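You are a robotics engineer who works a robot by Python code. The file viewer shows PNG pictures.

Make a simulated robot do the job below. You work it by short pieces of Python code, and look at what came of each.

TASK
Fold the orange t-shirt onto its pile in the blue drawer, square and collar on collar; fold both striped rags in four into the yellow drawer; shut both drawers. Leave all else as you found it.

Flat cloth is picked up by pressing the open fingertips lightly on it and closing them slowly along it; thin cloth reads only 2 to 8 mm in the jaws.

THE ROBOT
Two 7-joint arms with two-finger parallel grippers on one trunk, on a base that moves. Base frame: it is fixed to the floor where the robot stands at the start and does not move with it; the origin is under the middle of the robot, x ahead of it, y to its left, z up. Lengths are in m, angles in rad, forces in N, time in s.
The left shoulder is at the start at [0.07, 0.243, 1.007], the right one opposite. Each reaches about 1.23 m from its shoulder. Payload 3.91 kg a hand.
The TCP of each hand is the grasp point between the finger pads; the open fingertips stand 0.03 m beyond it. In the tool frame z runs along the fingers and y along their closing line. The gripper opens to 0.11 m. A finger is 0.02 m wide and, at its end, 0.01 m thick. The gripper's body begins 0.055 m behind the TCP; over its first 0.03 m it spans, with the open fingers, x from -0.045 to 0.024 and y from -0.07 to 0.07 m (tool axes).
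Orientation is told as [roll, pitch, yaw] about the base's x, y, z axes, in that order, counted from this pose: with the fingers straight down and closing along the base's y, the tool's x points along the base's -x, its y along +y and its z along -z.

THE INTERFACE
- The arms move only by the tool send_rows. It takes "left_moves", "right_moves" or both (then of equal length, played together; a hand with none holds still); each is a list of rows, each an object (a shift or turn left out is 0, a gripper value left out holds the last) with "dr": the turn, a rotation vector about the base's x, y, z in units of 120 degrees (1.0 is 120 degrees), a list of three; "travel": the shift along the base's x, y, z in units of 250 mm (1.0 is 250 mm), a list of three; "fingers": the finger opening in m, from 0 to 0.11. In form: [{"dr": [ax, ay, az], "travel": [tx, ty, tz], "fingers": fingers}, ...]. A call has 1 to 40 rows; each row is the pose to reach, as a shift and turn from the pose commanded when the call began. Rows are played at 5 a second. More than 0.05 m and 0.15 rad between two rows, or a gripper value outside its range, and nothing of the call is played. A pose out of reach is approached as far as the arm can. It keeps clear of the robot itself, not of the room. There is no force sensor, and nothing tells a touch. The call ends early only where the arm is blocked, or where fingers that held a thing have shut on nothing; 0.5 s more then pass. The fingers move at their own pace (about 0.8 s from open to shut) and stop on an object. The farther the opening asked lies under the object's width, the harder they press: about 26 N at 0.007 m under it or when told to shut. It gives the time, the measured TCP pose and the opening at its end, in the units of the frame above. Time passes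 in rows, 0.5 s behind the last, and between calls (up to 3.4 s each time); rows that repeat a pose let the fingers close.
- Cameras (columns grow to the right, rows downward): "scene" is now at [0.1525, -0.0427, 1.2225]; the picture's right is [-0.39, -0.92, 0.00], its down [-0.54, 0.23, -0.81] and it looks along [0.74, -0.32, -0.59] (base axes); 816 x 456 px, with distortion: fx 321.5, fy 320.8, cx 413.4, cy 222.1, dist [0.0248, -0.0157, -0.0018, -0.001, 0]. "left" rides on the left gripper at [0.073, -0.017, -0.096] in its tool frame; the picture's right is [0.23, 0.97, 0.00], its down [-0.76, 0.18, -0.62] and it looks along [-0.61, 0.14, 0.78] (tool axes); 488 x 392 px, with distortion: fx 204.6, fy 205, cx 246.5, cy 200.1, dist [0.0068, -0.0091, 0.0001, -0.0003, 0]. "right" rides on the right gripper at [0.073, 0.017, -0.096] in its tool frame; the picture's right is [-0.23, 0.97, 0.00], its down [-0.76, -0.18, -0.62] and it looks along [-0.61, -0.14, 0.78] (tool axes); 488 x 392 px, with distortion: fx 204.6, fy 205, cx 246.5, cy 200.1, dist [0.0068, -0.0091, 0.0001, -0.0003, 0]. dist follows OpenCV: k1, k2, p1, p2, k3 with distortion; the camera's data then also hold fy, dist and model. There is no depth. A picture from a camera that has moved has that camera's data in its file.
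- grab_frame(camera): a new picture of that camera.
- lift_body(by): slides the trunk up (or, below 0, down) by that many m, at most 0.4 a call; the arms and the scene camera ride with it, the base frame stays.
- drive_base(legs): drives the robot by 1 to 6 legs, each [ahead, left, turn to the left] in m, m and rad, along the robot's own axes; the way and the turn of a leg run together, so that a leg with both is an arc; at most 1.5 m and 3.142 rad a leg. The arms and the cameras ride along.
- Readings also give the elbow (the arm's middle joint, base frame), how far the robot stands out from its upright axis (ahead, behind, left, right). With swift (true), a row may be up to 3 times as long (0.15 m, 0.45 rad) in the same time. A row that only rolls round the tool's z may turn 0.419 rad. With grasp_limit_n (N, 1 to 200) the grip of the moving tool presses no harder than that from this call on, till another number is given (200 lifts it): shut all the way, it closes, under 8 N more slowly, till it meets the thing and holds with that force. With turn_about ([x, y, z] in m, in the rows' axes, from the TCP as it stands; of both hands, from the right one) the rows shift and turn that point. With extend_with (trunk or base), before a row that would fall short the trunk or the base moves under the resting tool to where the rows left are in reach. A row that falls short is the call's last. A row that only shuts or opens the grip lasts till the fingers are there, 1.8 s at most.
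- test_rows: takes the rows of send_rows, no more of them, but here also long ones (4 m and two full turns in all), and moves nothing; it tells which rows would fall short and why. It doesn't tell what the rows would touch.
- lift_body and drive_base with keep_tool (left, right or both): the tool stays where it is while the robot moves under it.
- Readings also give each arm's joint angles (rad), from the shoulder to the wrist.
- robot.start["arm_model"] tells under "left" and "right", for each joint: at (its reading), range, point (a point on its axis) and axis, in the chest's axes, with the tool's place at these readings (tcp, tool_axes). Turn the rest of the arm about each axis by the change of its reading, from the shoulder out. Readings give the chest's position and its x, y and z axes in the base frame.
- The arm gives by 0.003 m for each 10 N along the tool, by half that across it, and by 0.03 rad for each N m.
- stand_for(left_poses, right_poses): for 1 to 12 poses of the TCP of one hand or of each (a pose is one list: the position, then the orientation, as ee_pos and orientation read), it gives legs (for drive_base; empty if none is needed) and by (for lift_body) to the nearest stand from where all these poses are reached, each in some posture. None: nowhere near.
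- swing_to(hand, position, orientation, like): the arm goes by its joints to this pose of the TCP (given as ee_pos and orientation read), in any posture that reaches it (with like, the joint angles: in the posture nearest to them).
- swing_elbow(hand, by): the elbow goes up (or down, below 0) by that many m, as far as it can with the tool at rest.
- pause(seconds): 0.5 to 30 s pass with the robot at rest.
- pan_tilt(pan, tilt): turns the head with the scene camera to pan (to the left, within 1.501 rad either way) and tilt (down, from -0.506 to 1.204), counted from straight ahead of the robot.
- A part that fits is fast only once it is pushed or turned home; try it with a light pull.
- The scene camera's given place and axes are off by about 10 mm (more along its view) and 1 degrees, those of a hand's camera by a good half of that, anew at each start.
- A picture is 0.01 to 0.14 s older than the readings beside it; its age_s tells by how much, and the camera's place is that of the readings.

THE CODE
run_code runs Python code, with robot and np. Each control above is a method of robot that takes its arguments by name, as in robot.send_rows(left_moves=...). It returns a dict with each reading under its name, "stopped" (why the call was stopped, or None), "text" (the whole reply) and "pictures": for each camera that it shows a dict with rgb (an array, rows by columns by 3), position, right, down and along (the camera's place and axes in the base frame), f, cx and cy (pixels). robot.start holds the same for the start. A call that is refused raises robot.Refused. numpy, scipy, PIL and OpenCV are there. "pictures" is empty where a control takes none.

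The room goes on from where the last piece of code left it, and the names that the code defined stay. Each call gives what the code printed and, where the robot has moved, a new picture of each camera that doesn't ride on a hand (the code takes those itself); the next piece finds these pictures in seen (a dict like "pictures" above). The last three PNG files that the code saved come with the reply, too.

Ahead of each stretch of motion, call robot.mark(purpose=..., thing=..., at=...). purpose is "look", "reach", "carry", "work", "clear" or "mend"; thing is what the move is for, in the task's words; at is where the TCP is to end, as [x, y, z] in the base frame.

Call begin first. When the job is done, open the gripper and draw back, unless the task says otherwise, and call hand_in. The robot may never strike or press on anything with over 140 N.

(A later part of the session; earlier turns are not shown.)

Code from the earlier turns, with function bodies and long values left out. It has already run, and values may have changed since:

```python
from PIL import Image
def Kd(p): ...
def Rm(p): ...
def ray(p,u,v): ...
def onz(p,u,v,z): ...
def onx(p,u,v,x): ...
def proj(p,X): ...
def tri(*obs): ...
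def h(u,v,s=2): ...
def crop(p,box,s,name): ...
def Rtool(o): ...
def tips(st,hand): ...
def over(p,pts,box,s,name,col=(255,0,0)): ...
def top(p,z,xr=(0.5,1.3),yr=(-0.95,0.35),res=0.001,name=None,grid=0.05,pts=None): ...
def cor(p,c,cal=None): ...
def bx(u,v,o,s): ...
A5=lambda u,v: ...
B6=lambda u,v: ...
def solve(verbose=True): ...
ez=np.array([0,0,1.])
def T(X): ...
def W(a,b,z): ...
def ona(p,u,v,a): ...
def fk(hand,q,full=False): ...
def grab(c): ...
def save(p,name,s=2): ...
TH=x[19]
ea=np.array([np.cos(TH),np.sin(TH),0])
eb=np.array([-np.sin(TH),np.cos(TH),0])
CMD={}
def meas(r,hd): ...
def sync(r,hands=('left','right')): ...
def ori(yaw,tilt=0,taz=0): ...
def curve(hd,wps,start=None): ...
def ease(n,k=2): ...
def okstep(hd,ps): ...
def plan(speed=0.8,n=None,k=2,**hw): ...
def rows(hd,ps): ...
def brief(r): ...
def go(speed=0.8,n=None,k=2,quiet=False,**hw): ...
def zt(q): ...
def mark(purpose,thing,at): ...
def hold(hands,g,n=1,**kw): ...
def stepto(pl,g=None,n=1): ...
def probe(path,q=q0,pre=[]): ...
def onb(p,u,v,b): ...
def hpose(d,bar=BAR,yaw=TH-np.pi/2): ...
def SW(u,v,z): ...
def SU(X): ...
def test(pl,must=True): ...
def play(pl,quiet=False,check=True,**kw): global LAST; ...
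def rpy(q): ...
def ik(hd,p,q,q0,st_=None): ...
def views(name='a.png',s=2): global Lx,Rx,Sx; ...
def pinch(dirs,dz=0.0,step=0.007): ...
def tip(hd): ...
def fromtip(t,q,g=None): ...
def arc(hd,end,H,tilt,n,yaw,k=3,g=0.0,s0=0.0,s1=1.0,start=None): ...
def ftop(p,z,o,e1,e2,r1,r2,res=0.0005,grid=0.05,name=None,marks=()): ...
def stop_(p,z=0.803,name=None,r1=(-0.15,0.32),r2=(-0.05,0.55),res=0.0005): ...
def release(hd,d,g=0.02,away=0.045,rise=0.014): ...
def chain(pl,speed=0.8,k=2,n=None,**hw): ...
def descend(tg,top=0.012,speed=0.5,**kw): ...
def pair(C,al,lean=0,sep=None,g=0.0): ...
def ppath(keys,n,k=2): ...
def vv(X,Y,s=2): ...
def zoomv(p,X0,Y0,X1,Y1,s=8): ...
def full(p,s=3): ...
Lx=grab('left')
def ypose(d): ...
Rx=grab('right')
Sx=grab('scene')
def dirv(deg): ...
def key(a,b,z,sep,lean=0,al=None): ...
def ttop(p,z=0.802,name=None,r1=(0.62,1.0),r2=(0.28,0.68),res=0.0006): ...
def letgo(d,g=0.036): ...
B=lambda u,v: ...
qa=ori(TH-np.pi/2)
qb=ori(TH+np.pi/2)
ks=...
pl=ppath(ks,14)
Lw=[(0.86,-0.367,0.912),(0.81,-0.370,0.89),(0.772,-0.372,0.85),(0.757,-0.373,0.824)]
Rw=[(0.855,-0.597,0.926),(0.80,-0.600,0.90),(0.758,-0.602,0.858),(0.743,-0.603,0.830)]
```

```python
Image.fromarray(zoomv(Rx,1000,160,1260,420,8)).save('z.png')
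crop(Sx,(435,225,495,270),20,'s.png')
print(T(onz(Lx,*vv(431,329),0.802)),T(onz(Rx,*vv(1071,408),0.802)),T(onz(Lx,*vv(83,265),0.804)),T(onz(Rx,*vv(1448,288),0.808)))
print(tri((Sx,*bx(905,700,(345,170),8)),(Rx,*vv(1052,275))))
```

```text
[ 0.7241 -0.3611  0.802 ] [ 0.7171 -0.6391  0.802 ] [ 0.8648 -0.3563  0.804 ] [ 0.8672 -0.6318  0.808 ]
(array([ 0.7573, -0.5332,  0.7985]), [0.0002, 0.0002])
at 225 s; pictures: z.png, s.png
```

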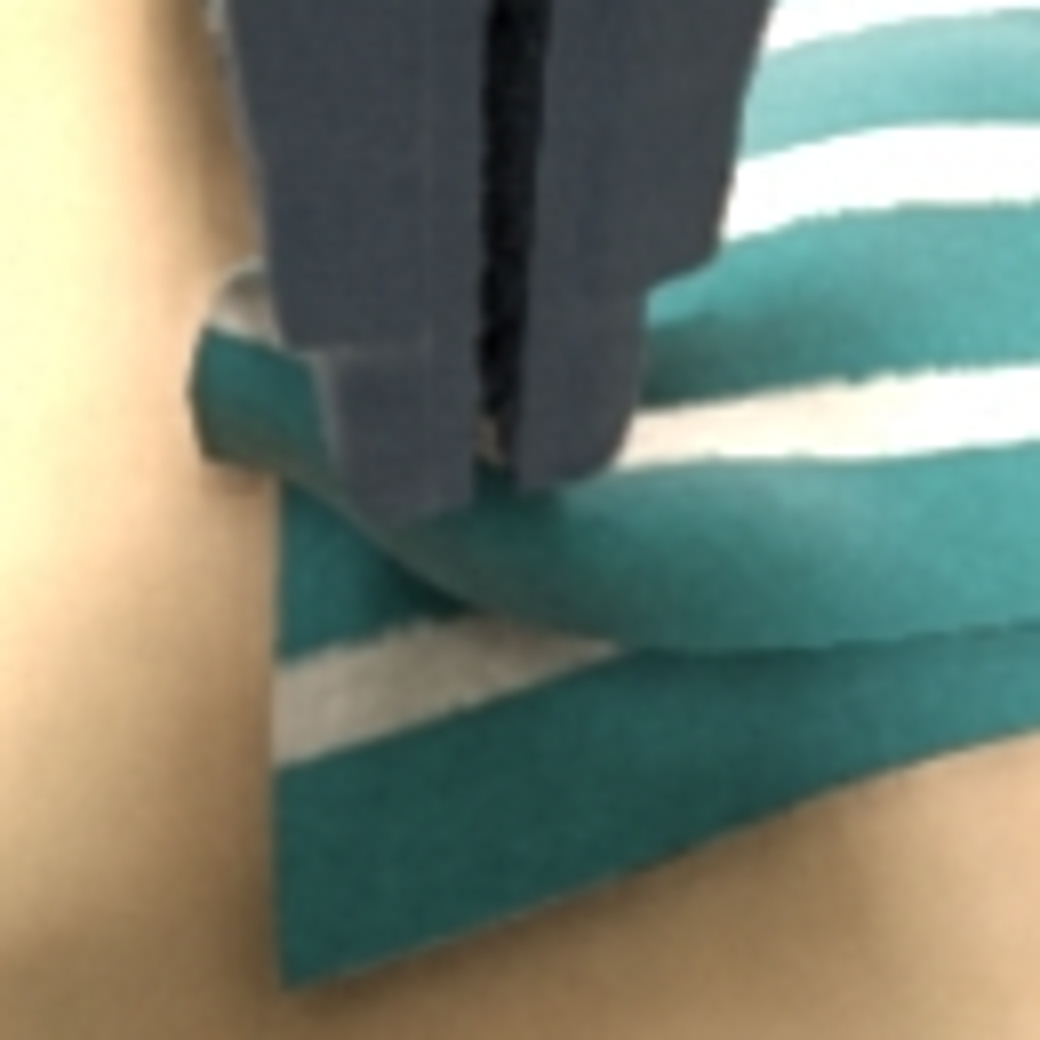

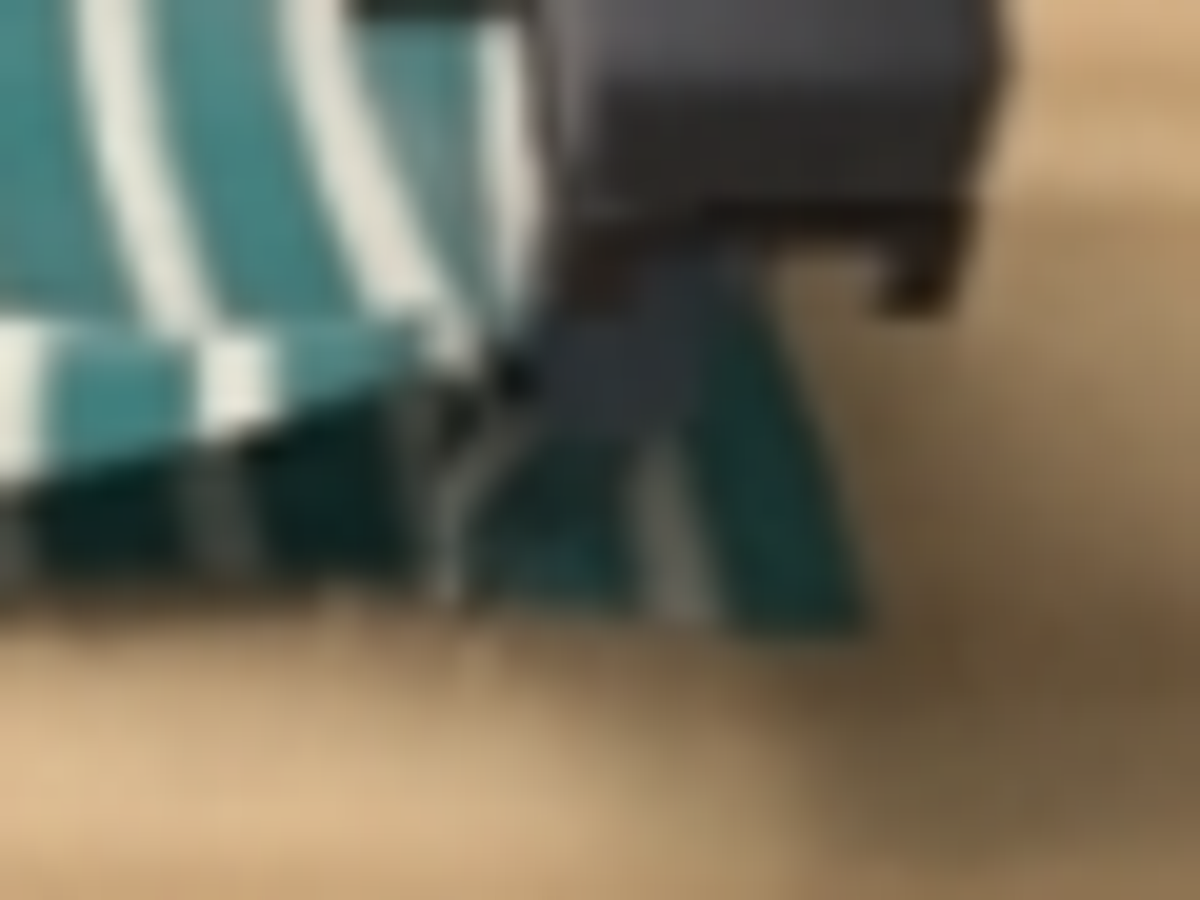

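```python
hold=W(0.744,-0.596,0.830)
def rpose(hold,dy,tilt=0,g=0.0):
    q=ori(TH+np.pi/2+dy,tilt,TH+np.radians(225))
    t=hold+q.apply([1,0,0])*0.007
    return fromtip(t,q,g)
print(T(rpose(hold,0)[0]))
mark('work','teal striped rag, first fold',rpose(hold,np.radians(58))[0])
go(speed=0.8,left=[fromtip(W(0.757,-0.373,0.812),qa,0.0),fromtip(W(0.760,-0.373,0.8015),qa,0.0)],right=[rpose(hold+[0,0,0.003],np.radians(29),0.1),rpose(hold,np.radians(58),0.2)])
views('v.png');crop(Sx,(345,170,515,290),8,'s.png')
```

```text
[ 0.744 -0.603  0.86 ]
11 rows: every row is in reach
t 227.0 stopped: None
left [ 0.7839 -0.3187  0.834 ] T [ 0.7594 -0.3734  0.834 ] err mm [-0.6 -0.4  2.5] rot 0.008 gap 0.0031 q [1.319, 0.649, -1.81, 1.92, 1.225, -1.274, -0.227] elb [0.601, 0.126, 1.185]
right [ 0.793  -0.5401  0.8605] T [ 0.7528 -0.5949  0.8605] err mm [-1.4  0.6  1.4] rot 0.004 gap 0.0027 q [1.517, 0.642, -2.005, 1.909, 1.459, -1.319, -1.297] elb [0.692, -0.951, 1.265]
at 227 s; pictures: scene, v.png, s.png
```

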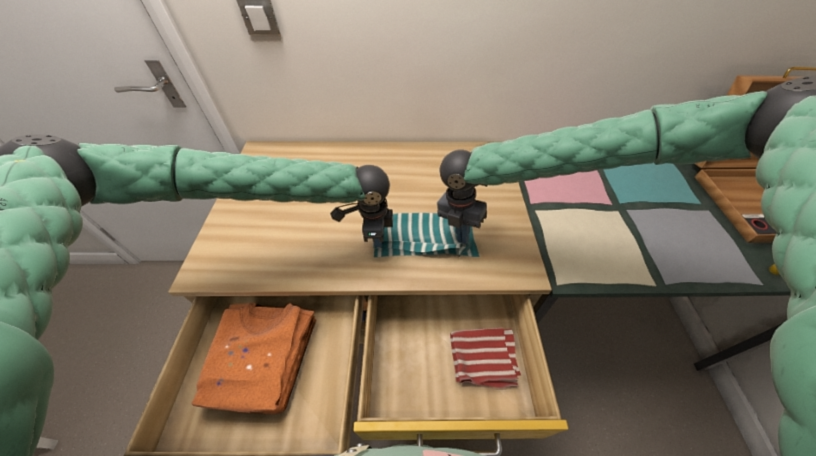

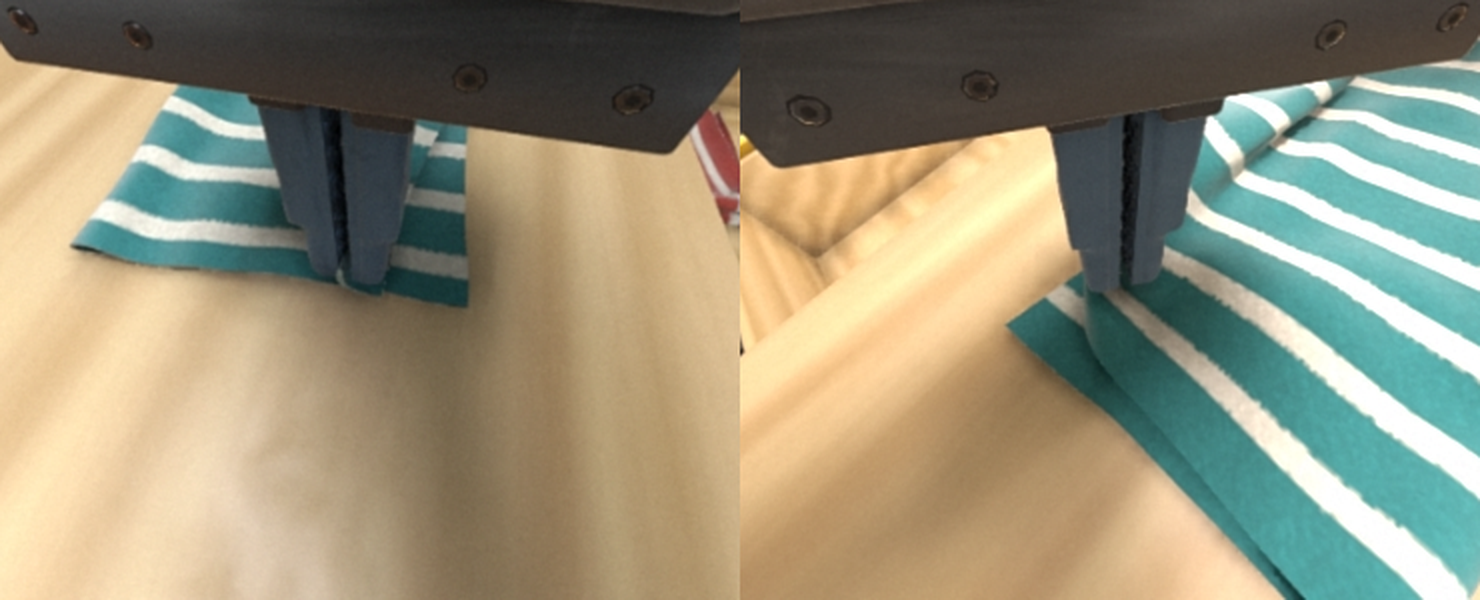

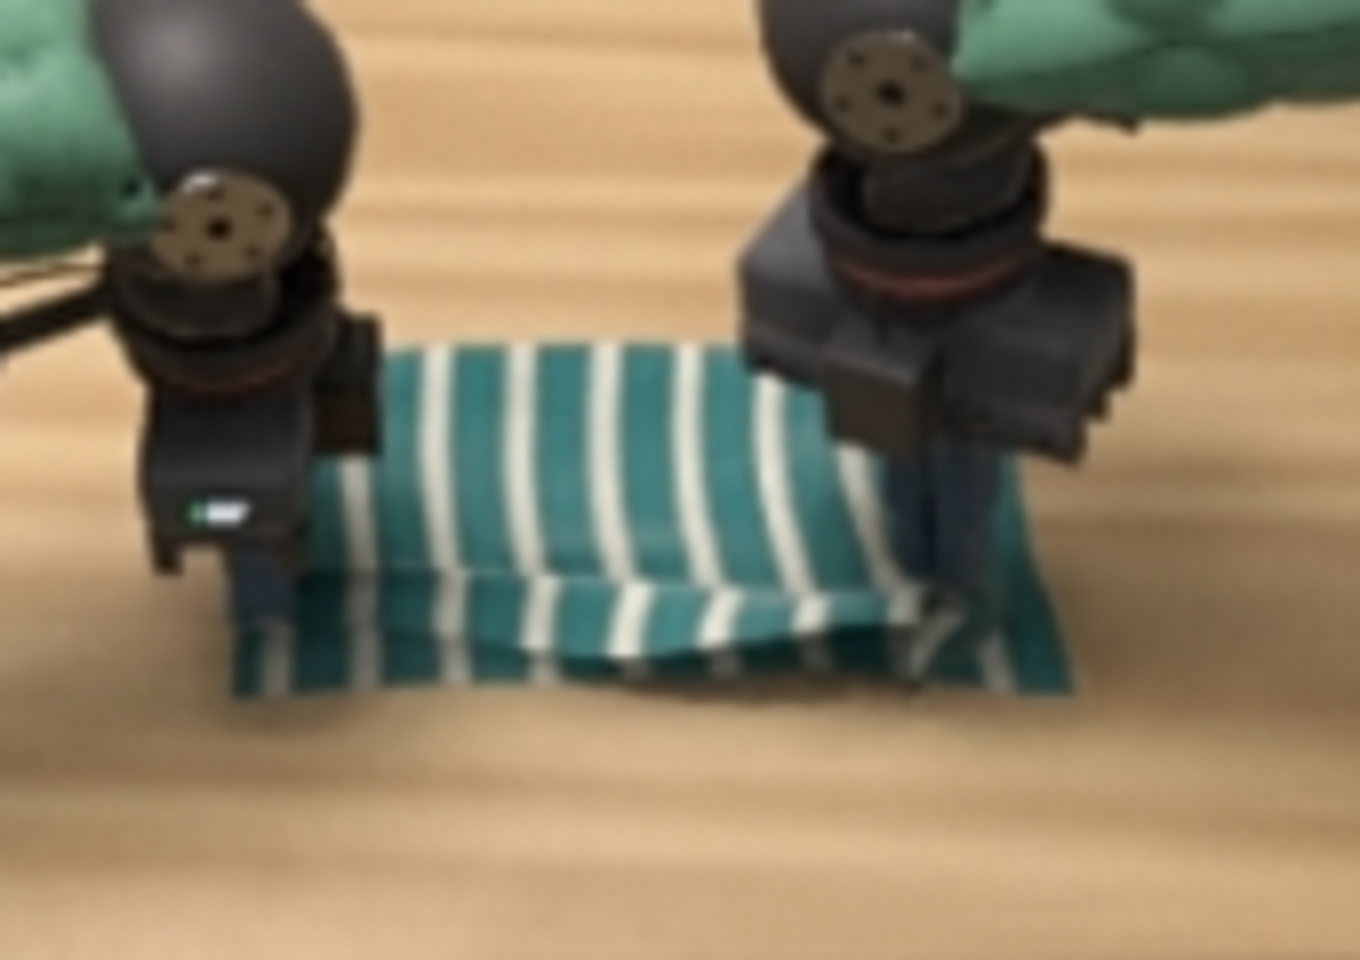

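```python
ims=[grab('scene')['rgb'].astype(float) for i in range(4)]
P=dict(Sx);P['rgb']=np.clip(255*(np.mean(ims,0)/255)**0.6,0,255).astype('u1')
crop(P,(430,222,495,270),18,'s.png')
Image.fromarray(Lx['rgb'][::-1,::-1]).resize((976,784),Image.LANCZOS).save('l.png')
Image.fromarray(zoomv(Rx,980,160,1280,460,7)).save('z.png')
```

```text
at 227 s; pictures: s.png, l.png, z.png
```

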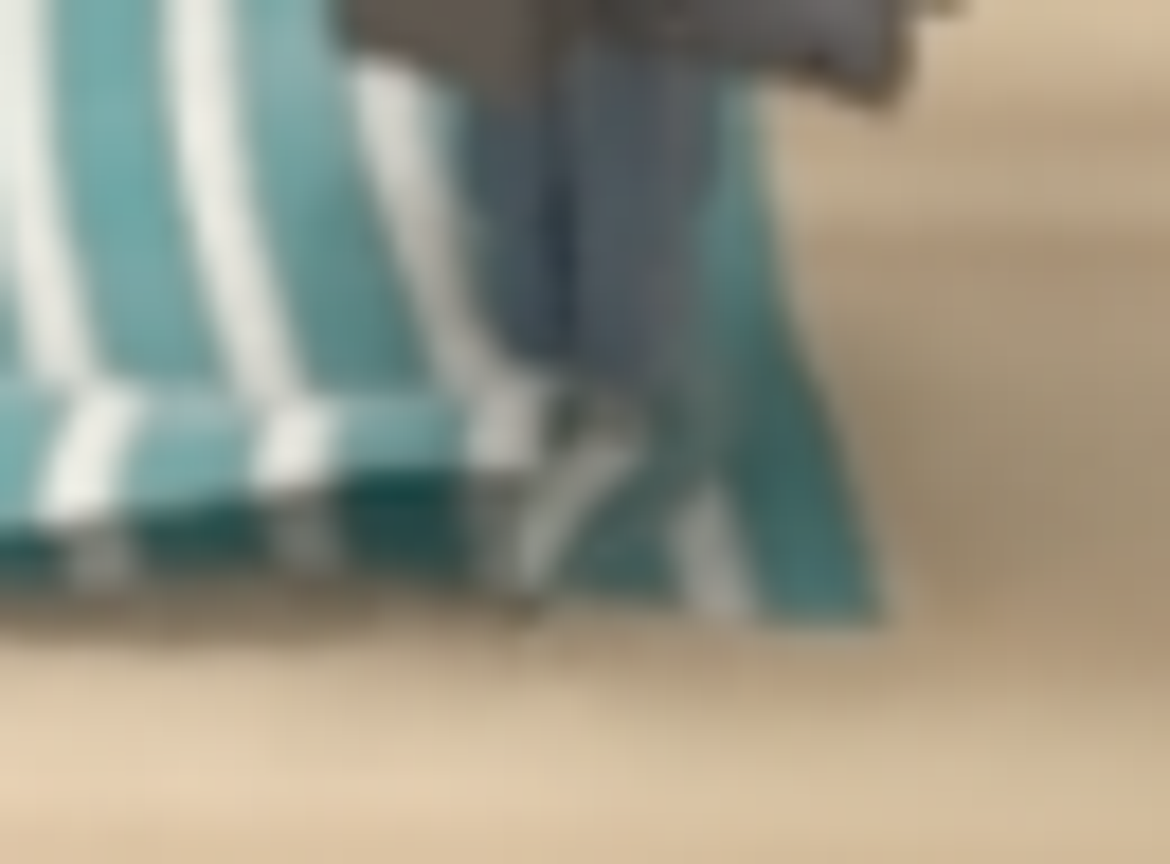

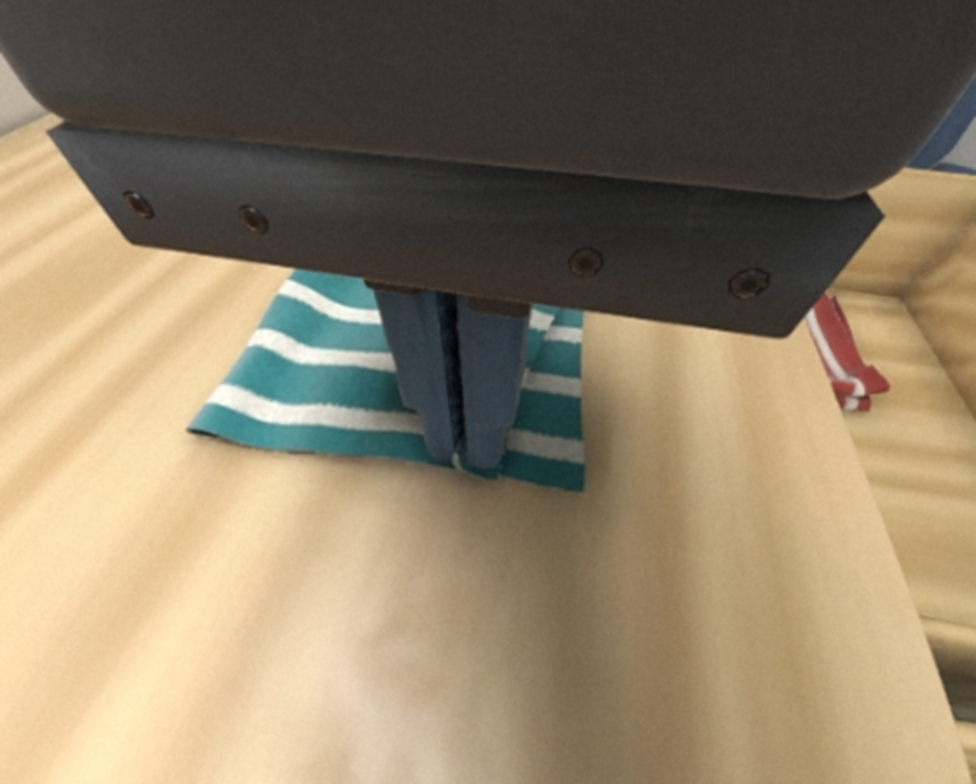

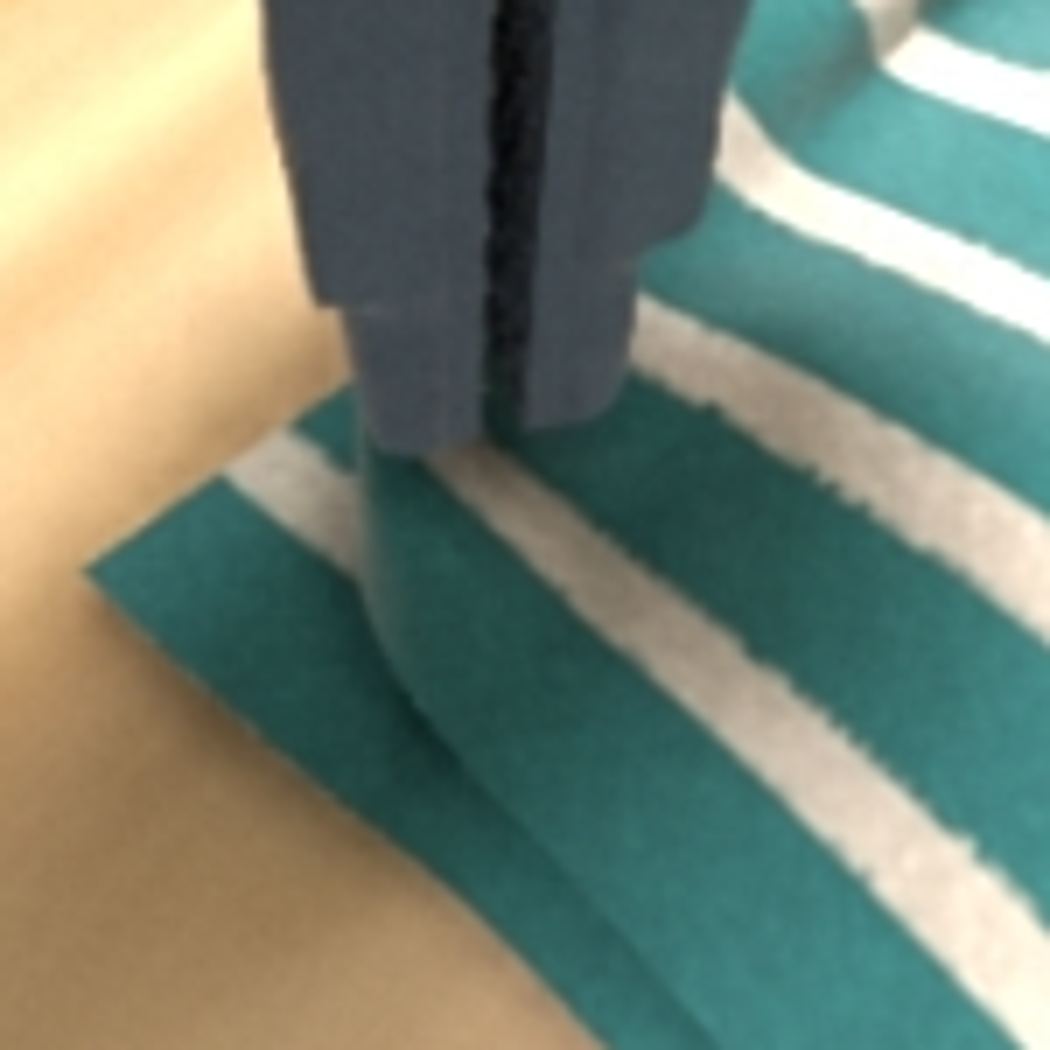

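```python
mark('work','teal striped rag, right corner',W(0.772,-0.562,0.838))
go(speed=0.4,n=6,right=[rpose(W(0.759,-0.578,0.823),np.radians(45),0.12),rpose(W(0.770,-0.562,0.808),np.radians(30),0.05)])
views('v.png');crop(Sx,(345,170,515,290),8,'s.png')
```

```text
6 rows: every row is in reach
t 228.5 stopped: None
left [ 0.7841 -0.3184  0.8339] T [ 0.7596 -0.3731  0.8339] err mm [-0.4 -0.1  2.4] rot 0.008 gap 0.0031 q [1.319, 0.649, -1.81, 1.92, 1.227, -1.276, -0.227] elb [0.602, 0.126, 1.185]
right [ 0.8113 -0.5114  0.8388] T [ 0.7731 -0.5675  0.8388] err mm [-1.4 -0.6  0.7] rot 0.002 gap 0.002 q [1.456, 0.634, -1.962, 1.888, 1.342, -1.21, -0.778] elb [0.691, -0.947, 1.239]
at 229 s; pictures: scene, v.png, s.png
```

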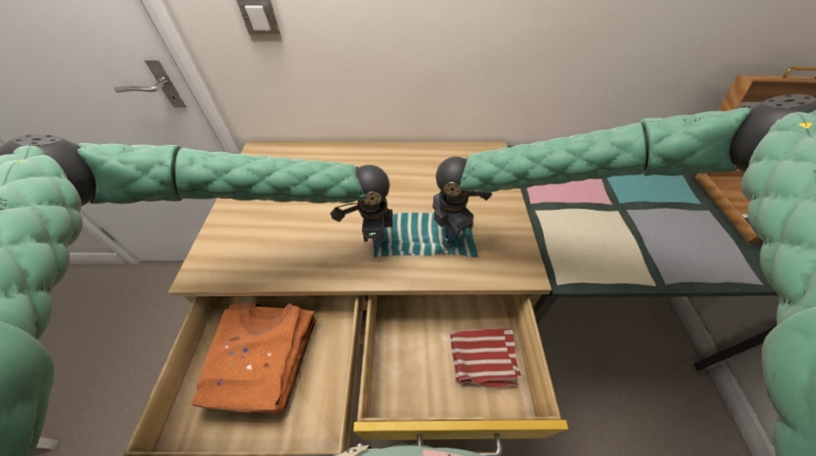

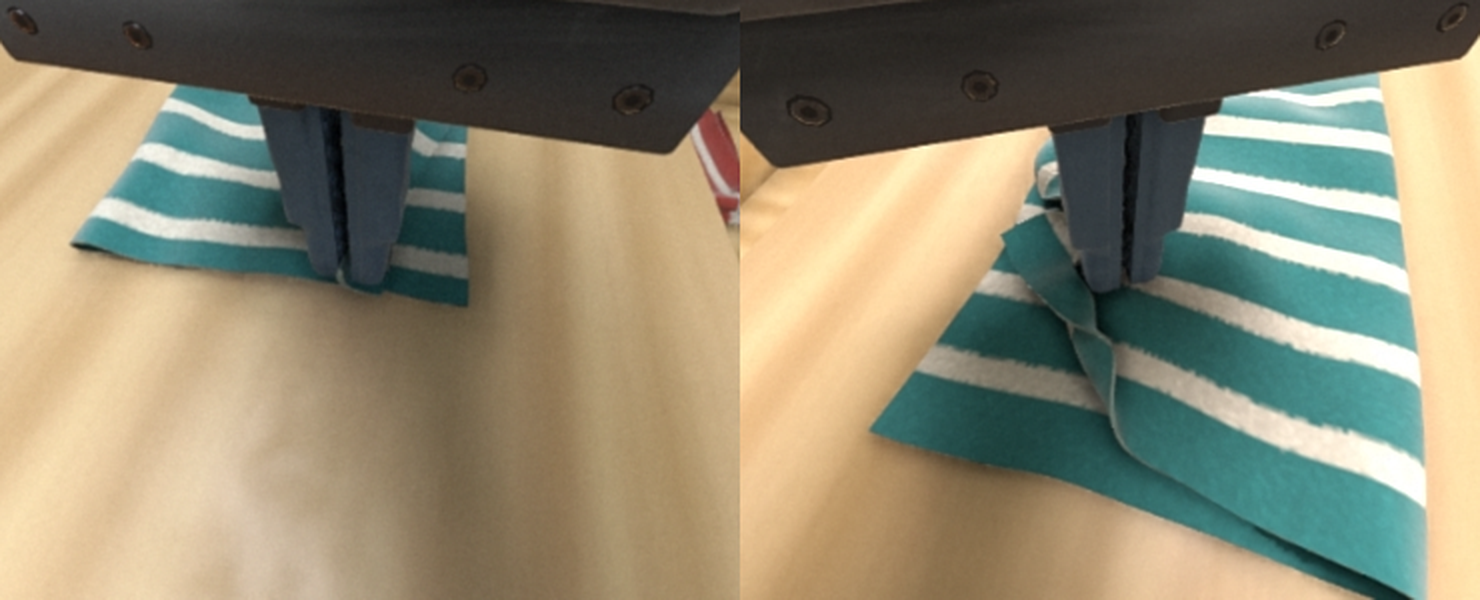

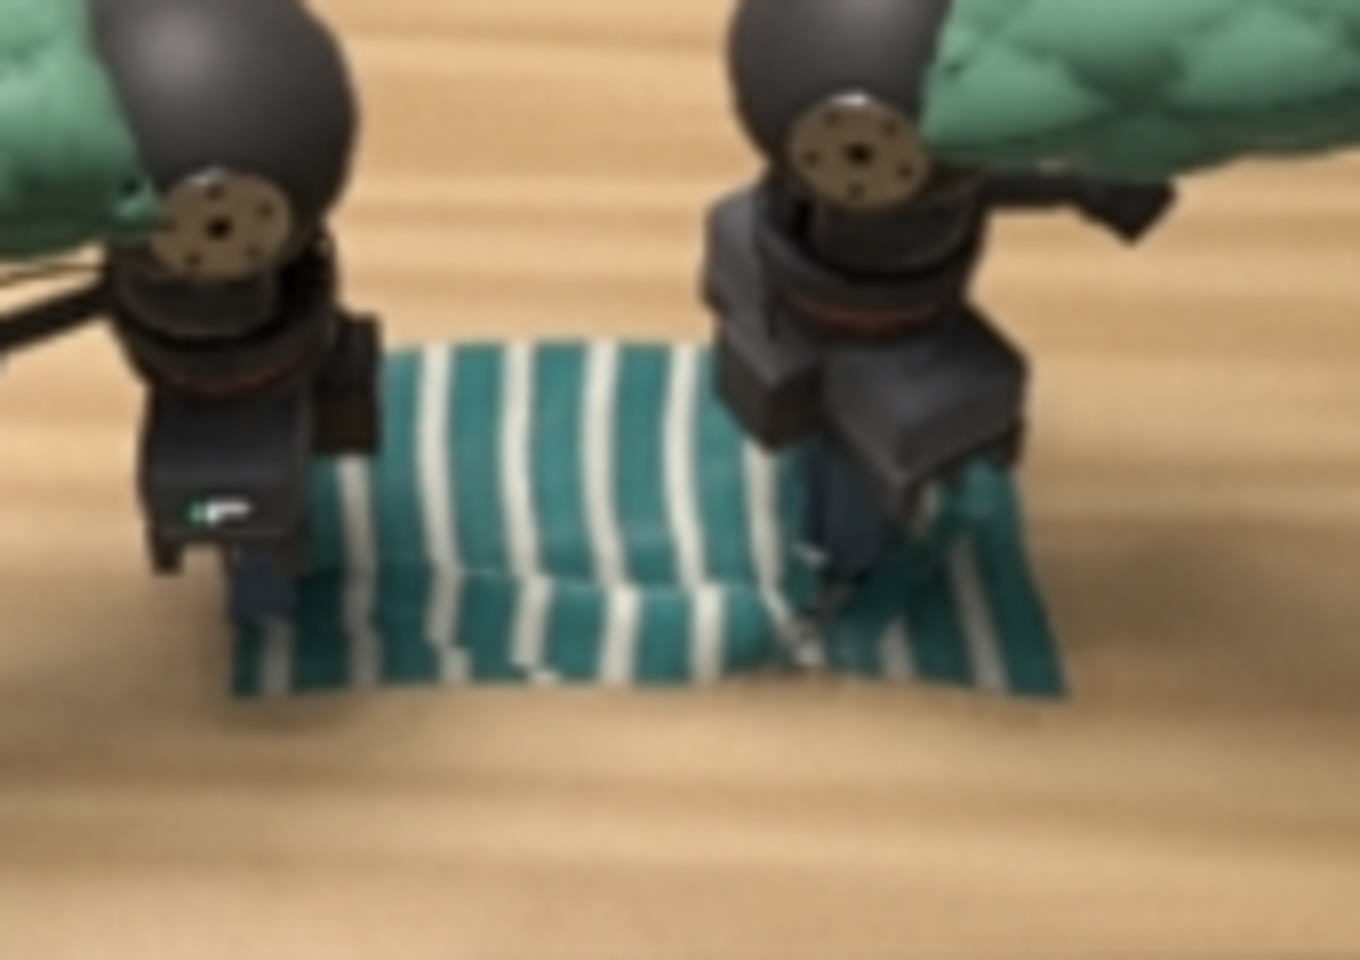

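```python
print(T(onz(Rx,*vv(1002,236),0.806)))
mark('work','teal striped rag, right corner',W(0.757,-0.60,0.838))
go(speed=0.3,n=6,right=[rpose(W(0.754,-0.598,0.808),np.radians(50),0.05)])
views('v.png');crop(Sx,(345,170,515,290),8,'s.png')
```

```text
[ 0.726  -0.5679  0.806 ]
6 rows: every row is in reach
t 230.1 stopped: None
left [ 0.784  -0.3186  0.834 ] T [ 0.7595 -0.3733  0.834 ] err mm [-0.5 -0.3  2.5] rot 0.008 gap 0.0031 q [1.319, 0.649, -1.81, 1.918, 1.225, -1.274, -0.229] elb [0.601, 0.126, 1.185]
right [ 0.8    -0.5462  0.839 ] T [ 0.7593 -0.6014  0.839 ] err mm [-1.1 -0.1  1.1] rot 0.005 gap 0.0027 q [1.484, 0.695, -2.007, 1.934, 1.328, -1.176, -1.14] elb [0.6761, -0.975, 1.253]
at 230 s; pictures: scene, v.png, s.png
```

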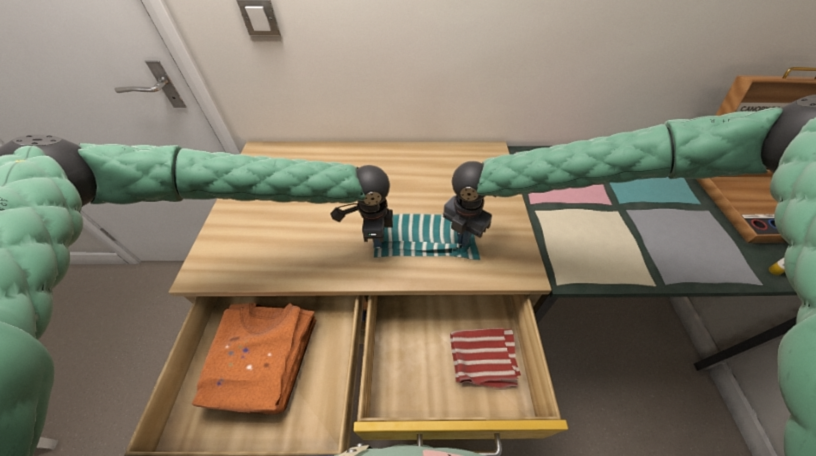

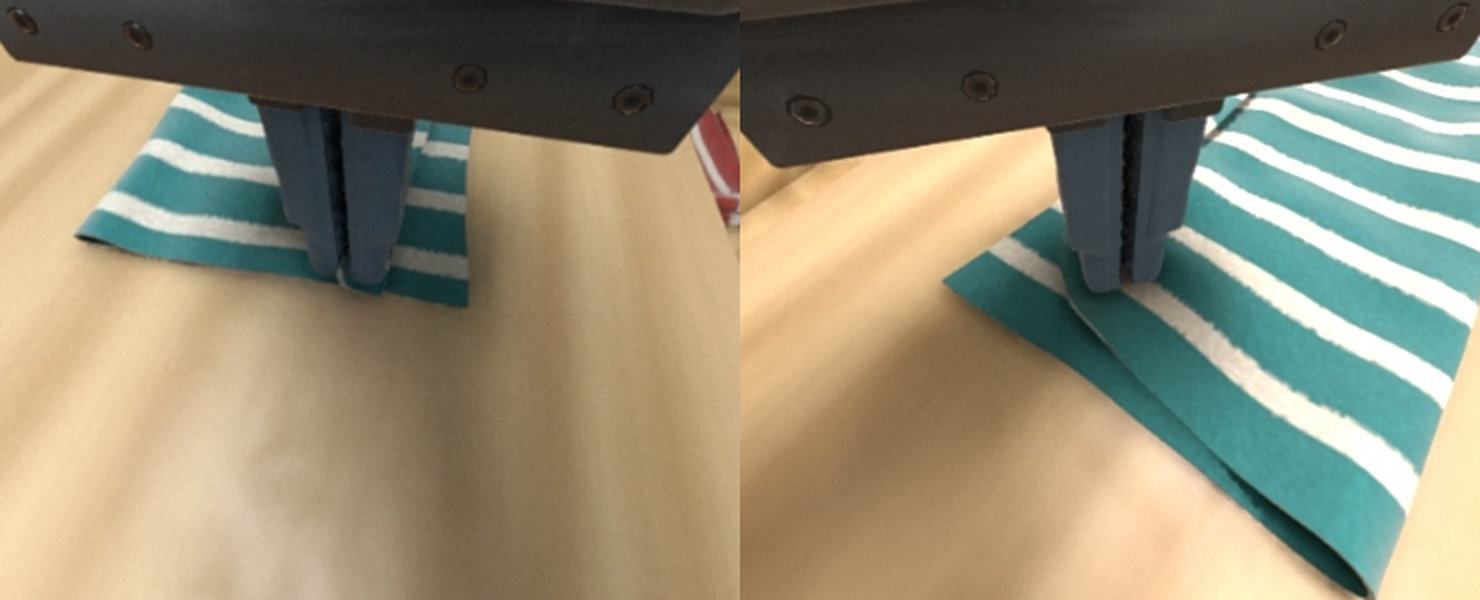

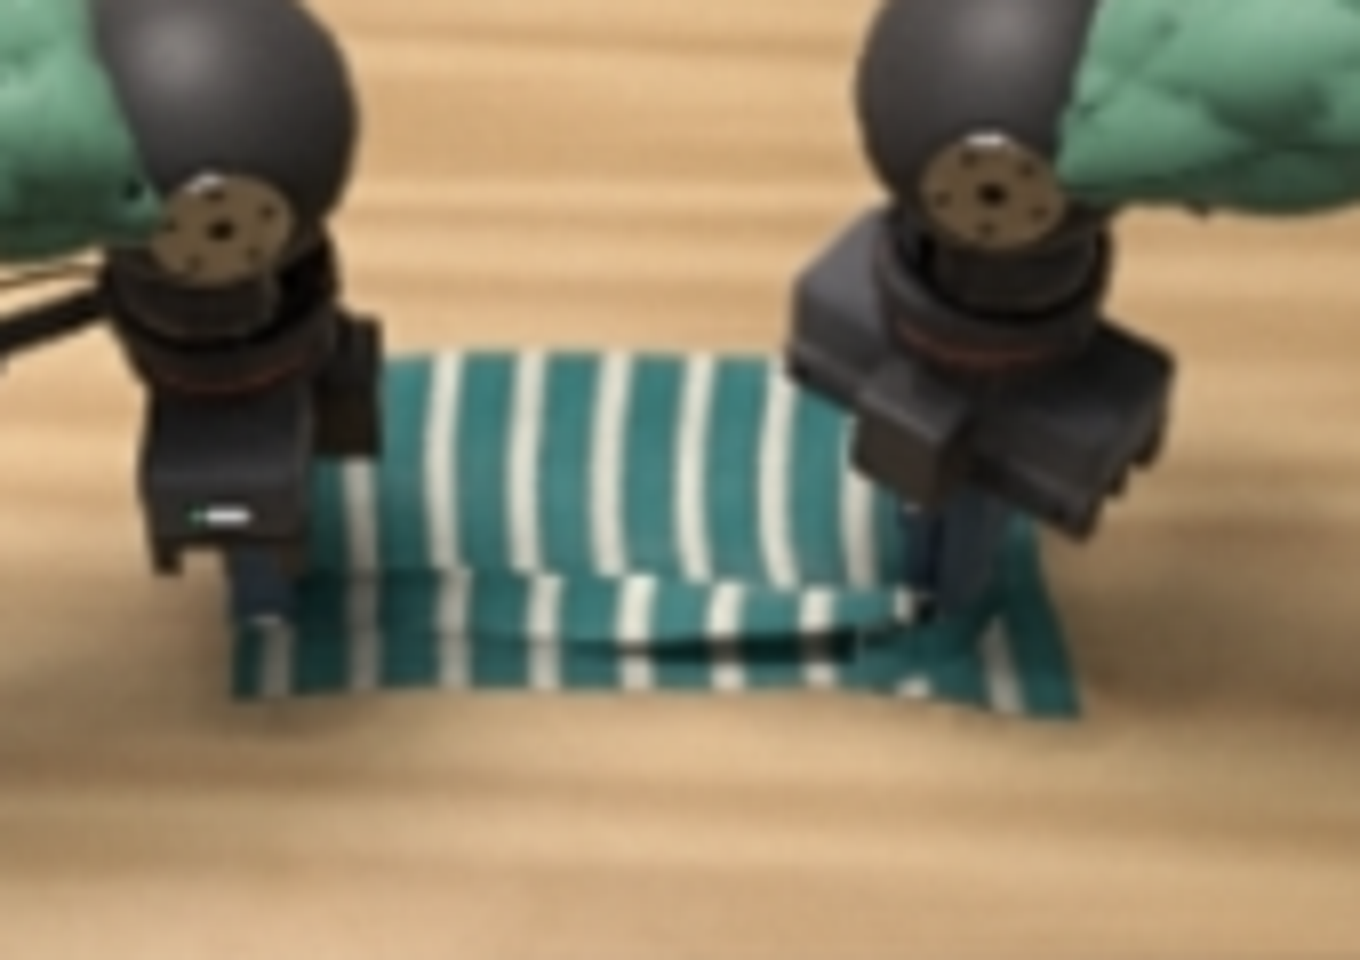

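```python
pL,qL_=CMD['left'];pR,qR_=CMD['right']
pL=pL+ez*0.0007
pl={'left':[],'right':[]}
gs=[0.012,0.018,0.025,0.032,0.032,0.032];prev=0.003
for g in gs:
    ge=(g+prev)/2;prev=g
    pl['left'].append((pL-ea*(ge-0.003)/2,qL_,g))
qR3=ori(TH+np.pi/2+np.radians(50))
for dz,g in [(0,0.02),(0,0.02),(0.004,0.02),(0.012,0.02),(0.021,0.02),(0.025,0.02)]:
    pl['right'].append((pR+ez*dz,qR_,g))
mark('clear','teal striped rag',pl['right'][-1][0])
play(pl)
views('v.png');crop(Sx,(345,170,515,290),8,'s.png')
```

```text
6 rows: every row is in reach
t 231.7 stopped: None
left [ 0.7704 -0.3192  0.8341] T [ 0.7459 -0.3729  0.8341] err mm [0.4 0.1 1.9] rot 0.005 gap 0.0313 q [1.314, 0.656, -1.813, 1.946, 1.213, -1.286, -0.199] elb [0.599, 0.128, 1.184]
right [ 0.8003 -0.5473  0.864 ] T [ 0.7596 -0.6026  0.864 ] err mm [-0.8 -1.2  1.1] rot 0.006 gap 0.0197 q [1.508, 0.71, -1.99, 1.96, 1.353, -1.204, -1.143] elb [0.673, -0.982, 1.264]
at 232 s; pictures: scene, v.png, s.png
```

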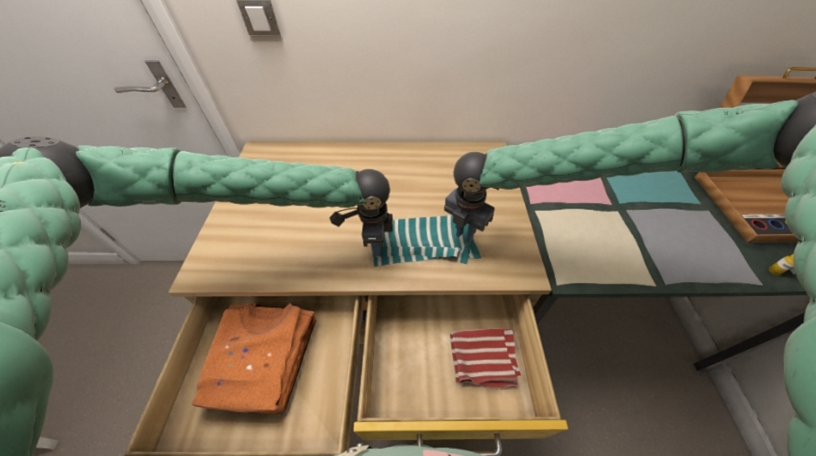

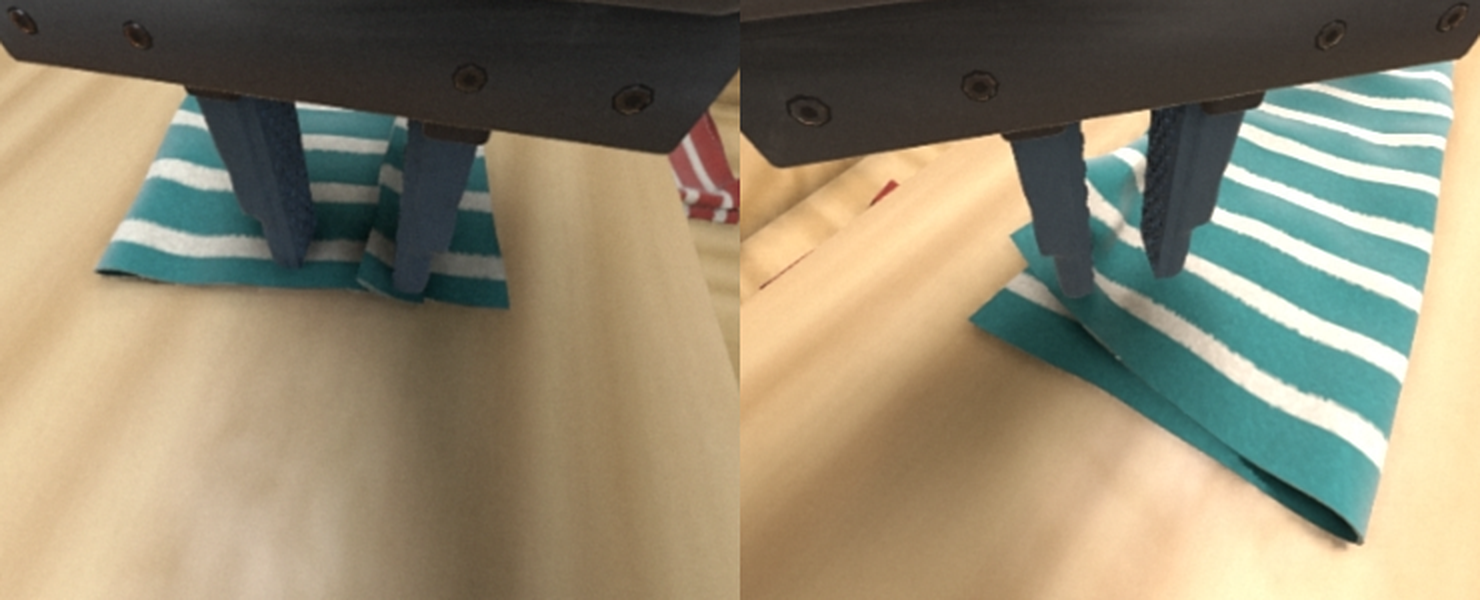

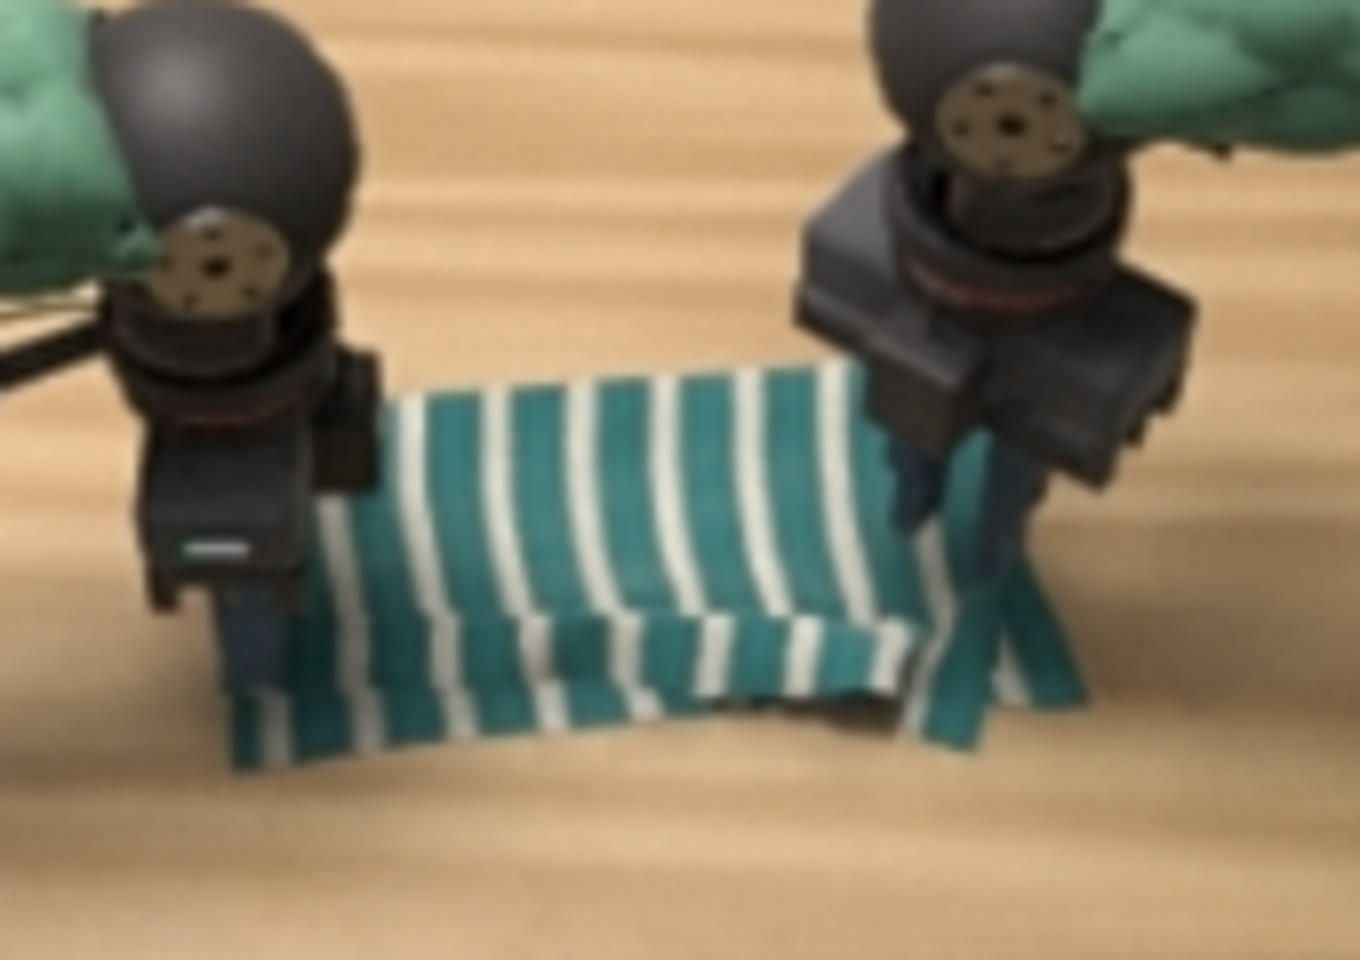

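```python
Image.fromarray(zoomv(Lx,250,100,530,340,8)).save('z.png')
ims=[grab('scene')['rgb'].astype(float) for i in range(4)]
P=dict(Sx);P['rgb']=np.clip(255*(np.mean(ims,0)/255)**0.75,0,255).astype('u1')
ttop(P,0.804,'t.png',(0.64,0.92),(0.32,0.68),0.0003)
for nm,p,u,v in [('lowL',Lx,510,308),('upL',Lx,422,304),('foldL',Lx,95,273),('lowR',Rx,970,320),('upR',Rx,1011,236),('foldR',Rx,1362,543)]:
    print(nm,T(onz(p,*vv(u,v),0.803)))
```

```text
lowL [ 0.6903 -0.366   0.803 ]
upL [ 0.7185 -0.361   0.803 ]
foldL [ 0.8305 -0.3471  0.803 ]
lowR [ 0.7145 -0.6455  0.803 ]
upR [ 0.699  -0.6071  0.803 ]
foldR [ 0.8579 -0.6228  0.803 ]
at 232 s; pictures: z.png, t.png
```

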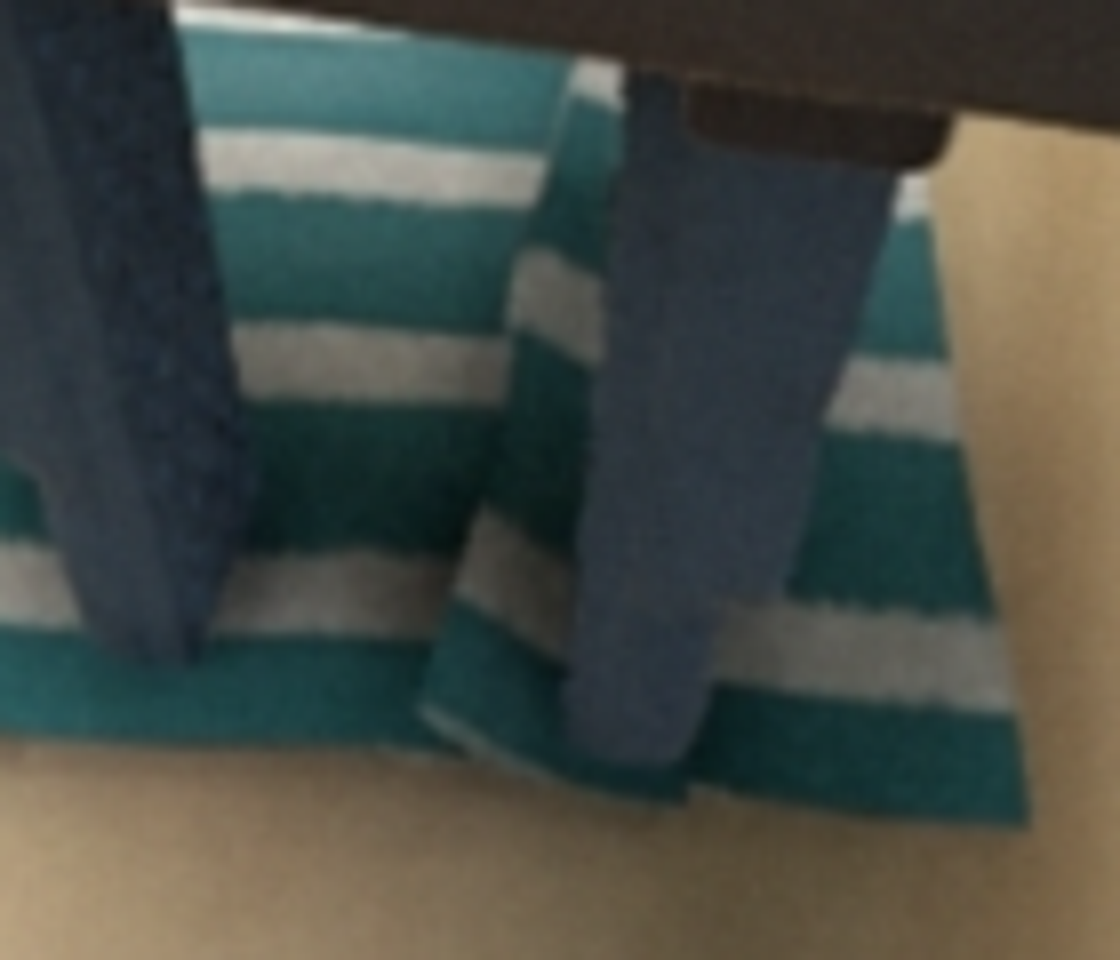

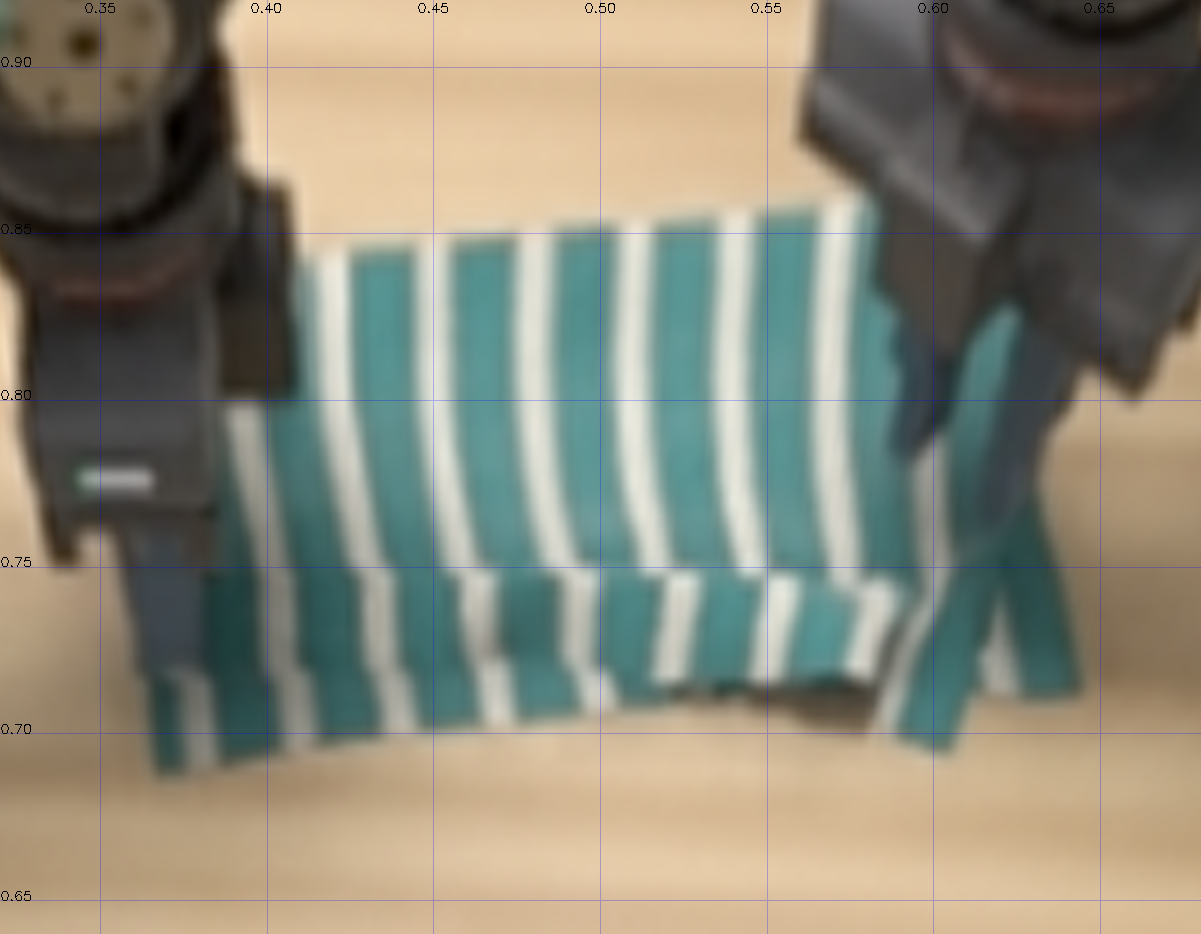

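```python
def fing(pt,yaw,tilt,taz,g,side):
    "pose whose finger on the side `side` (unit vector, horizontal) has the middle of its end at pt"
    q=ori(yaw,tilt,taz);y=q.apply([0,1,0]);y=y if y@side>0 else -y
    return fromtip(np.array(pt)-y*(g/2+0.005),q,g)
tl=np.radians(5);az=TH-np.pi/2
p0=fing(W(0.719,-0.603,0.826),TH+0.0,tl,az,0.02,eb)
mark('reach','teal striped rag, right corner',p0[0])
pm=(CMD['right'][0]*.5+p0[0]*.5+ez*0.008,ori(TH+np.radians(70)),0.02)
go(speed=1.0,right=[pm,p0])
views('v.png');crop(Sx,(345,170,515,290),8,'s.png')
```

```text
19 rows: every row is in reach
t 235.8 stopped: None
left [ 0.7706 -0.3194  0.8342] T [ 0.7461 -0.3731  0.8342] err mm [ 0.6 -0.1  2. ] rot 0.005 gap 0.0316 q [1.325, 0.653, -1.824, 1.946, 1.218, -1.279, -0.197] elb [0.601, 0.128, 1.187]
right [ 0.7598 -0.5639  0.8582] T [ 0.718  -0.6163  0.8582] err mm [-0.9 -1.   1. ] rot 0.005 gap 0.0197 q [1.344, 0.78, -1.826, 2.056, 1.199, -1.374, 1.351] elb [0.641, -1.012, 1.205]
at 236 s; pictures: scene, v.png, s.png
```

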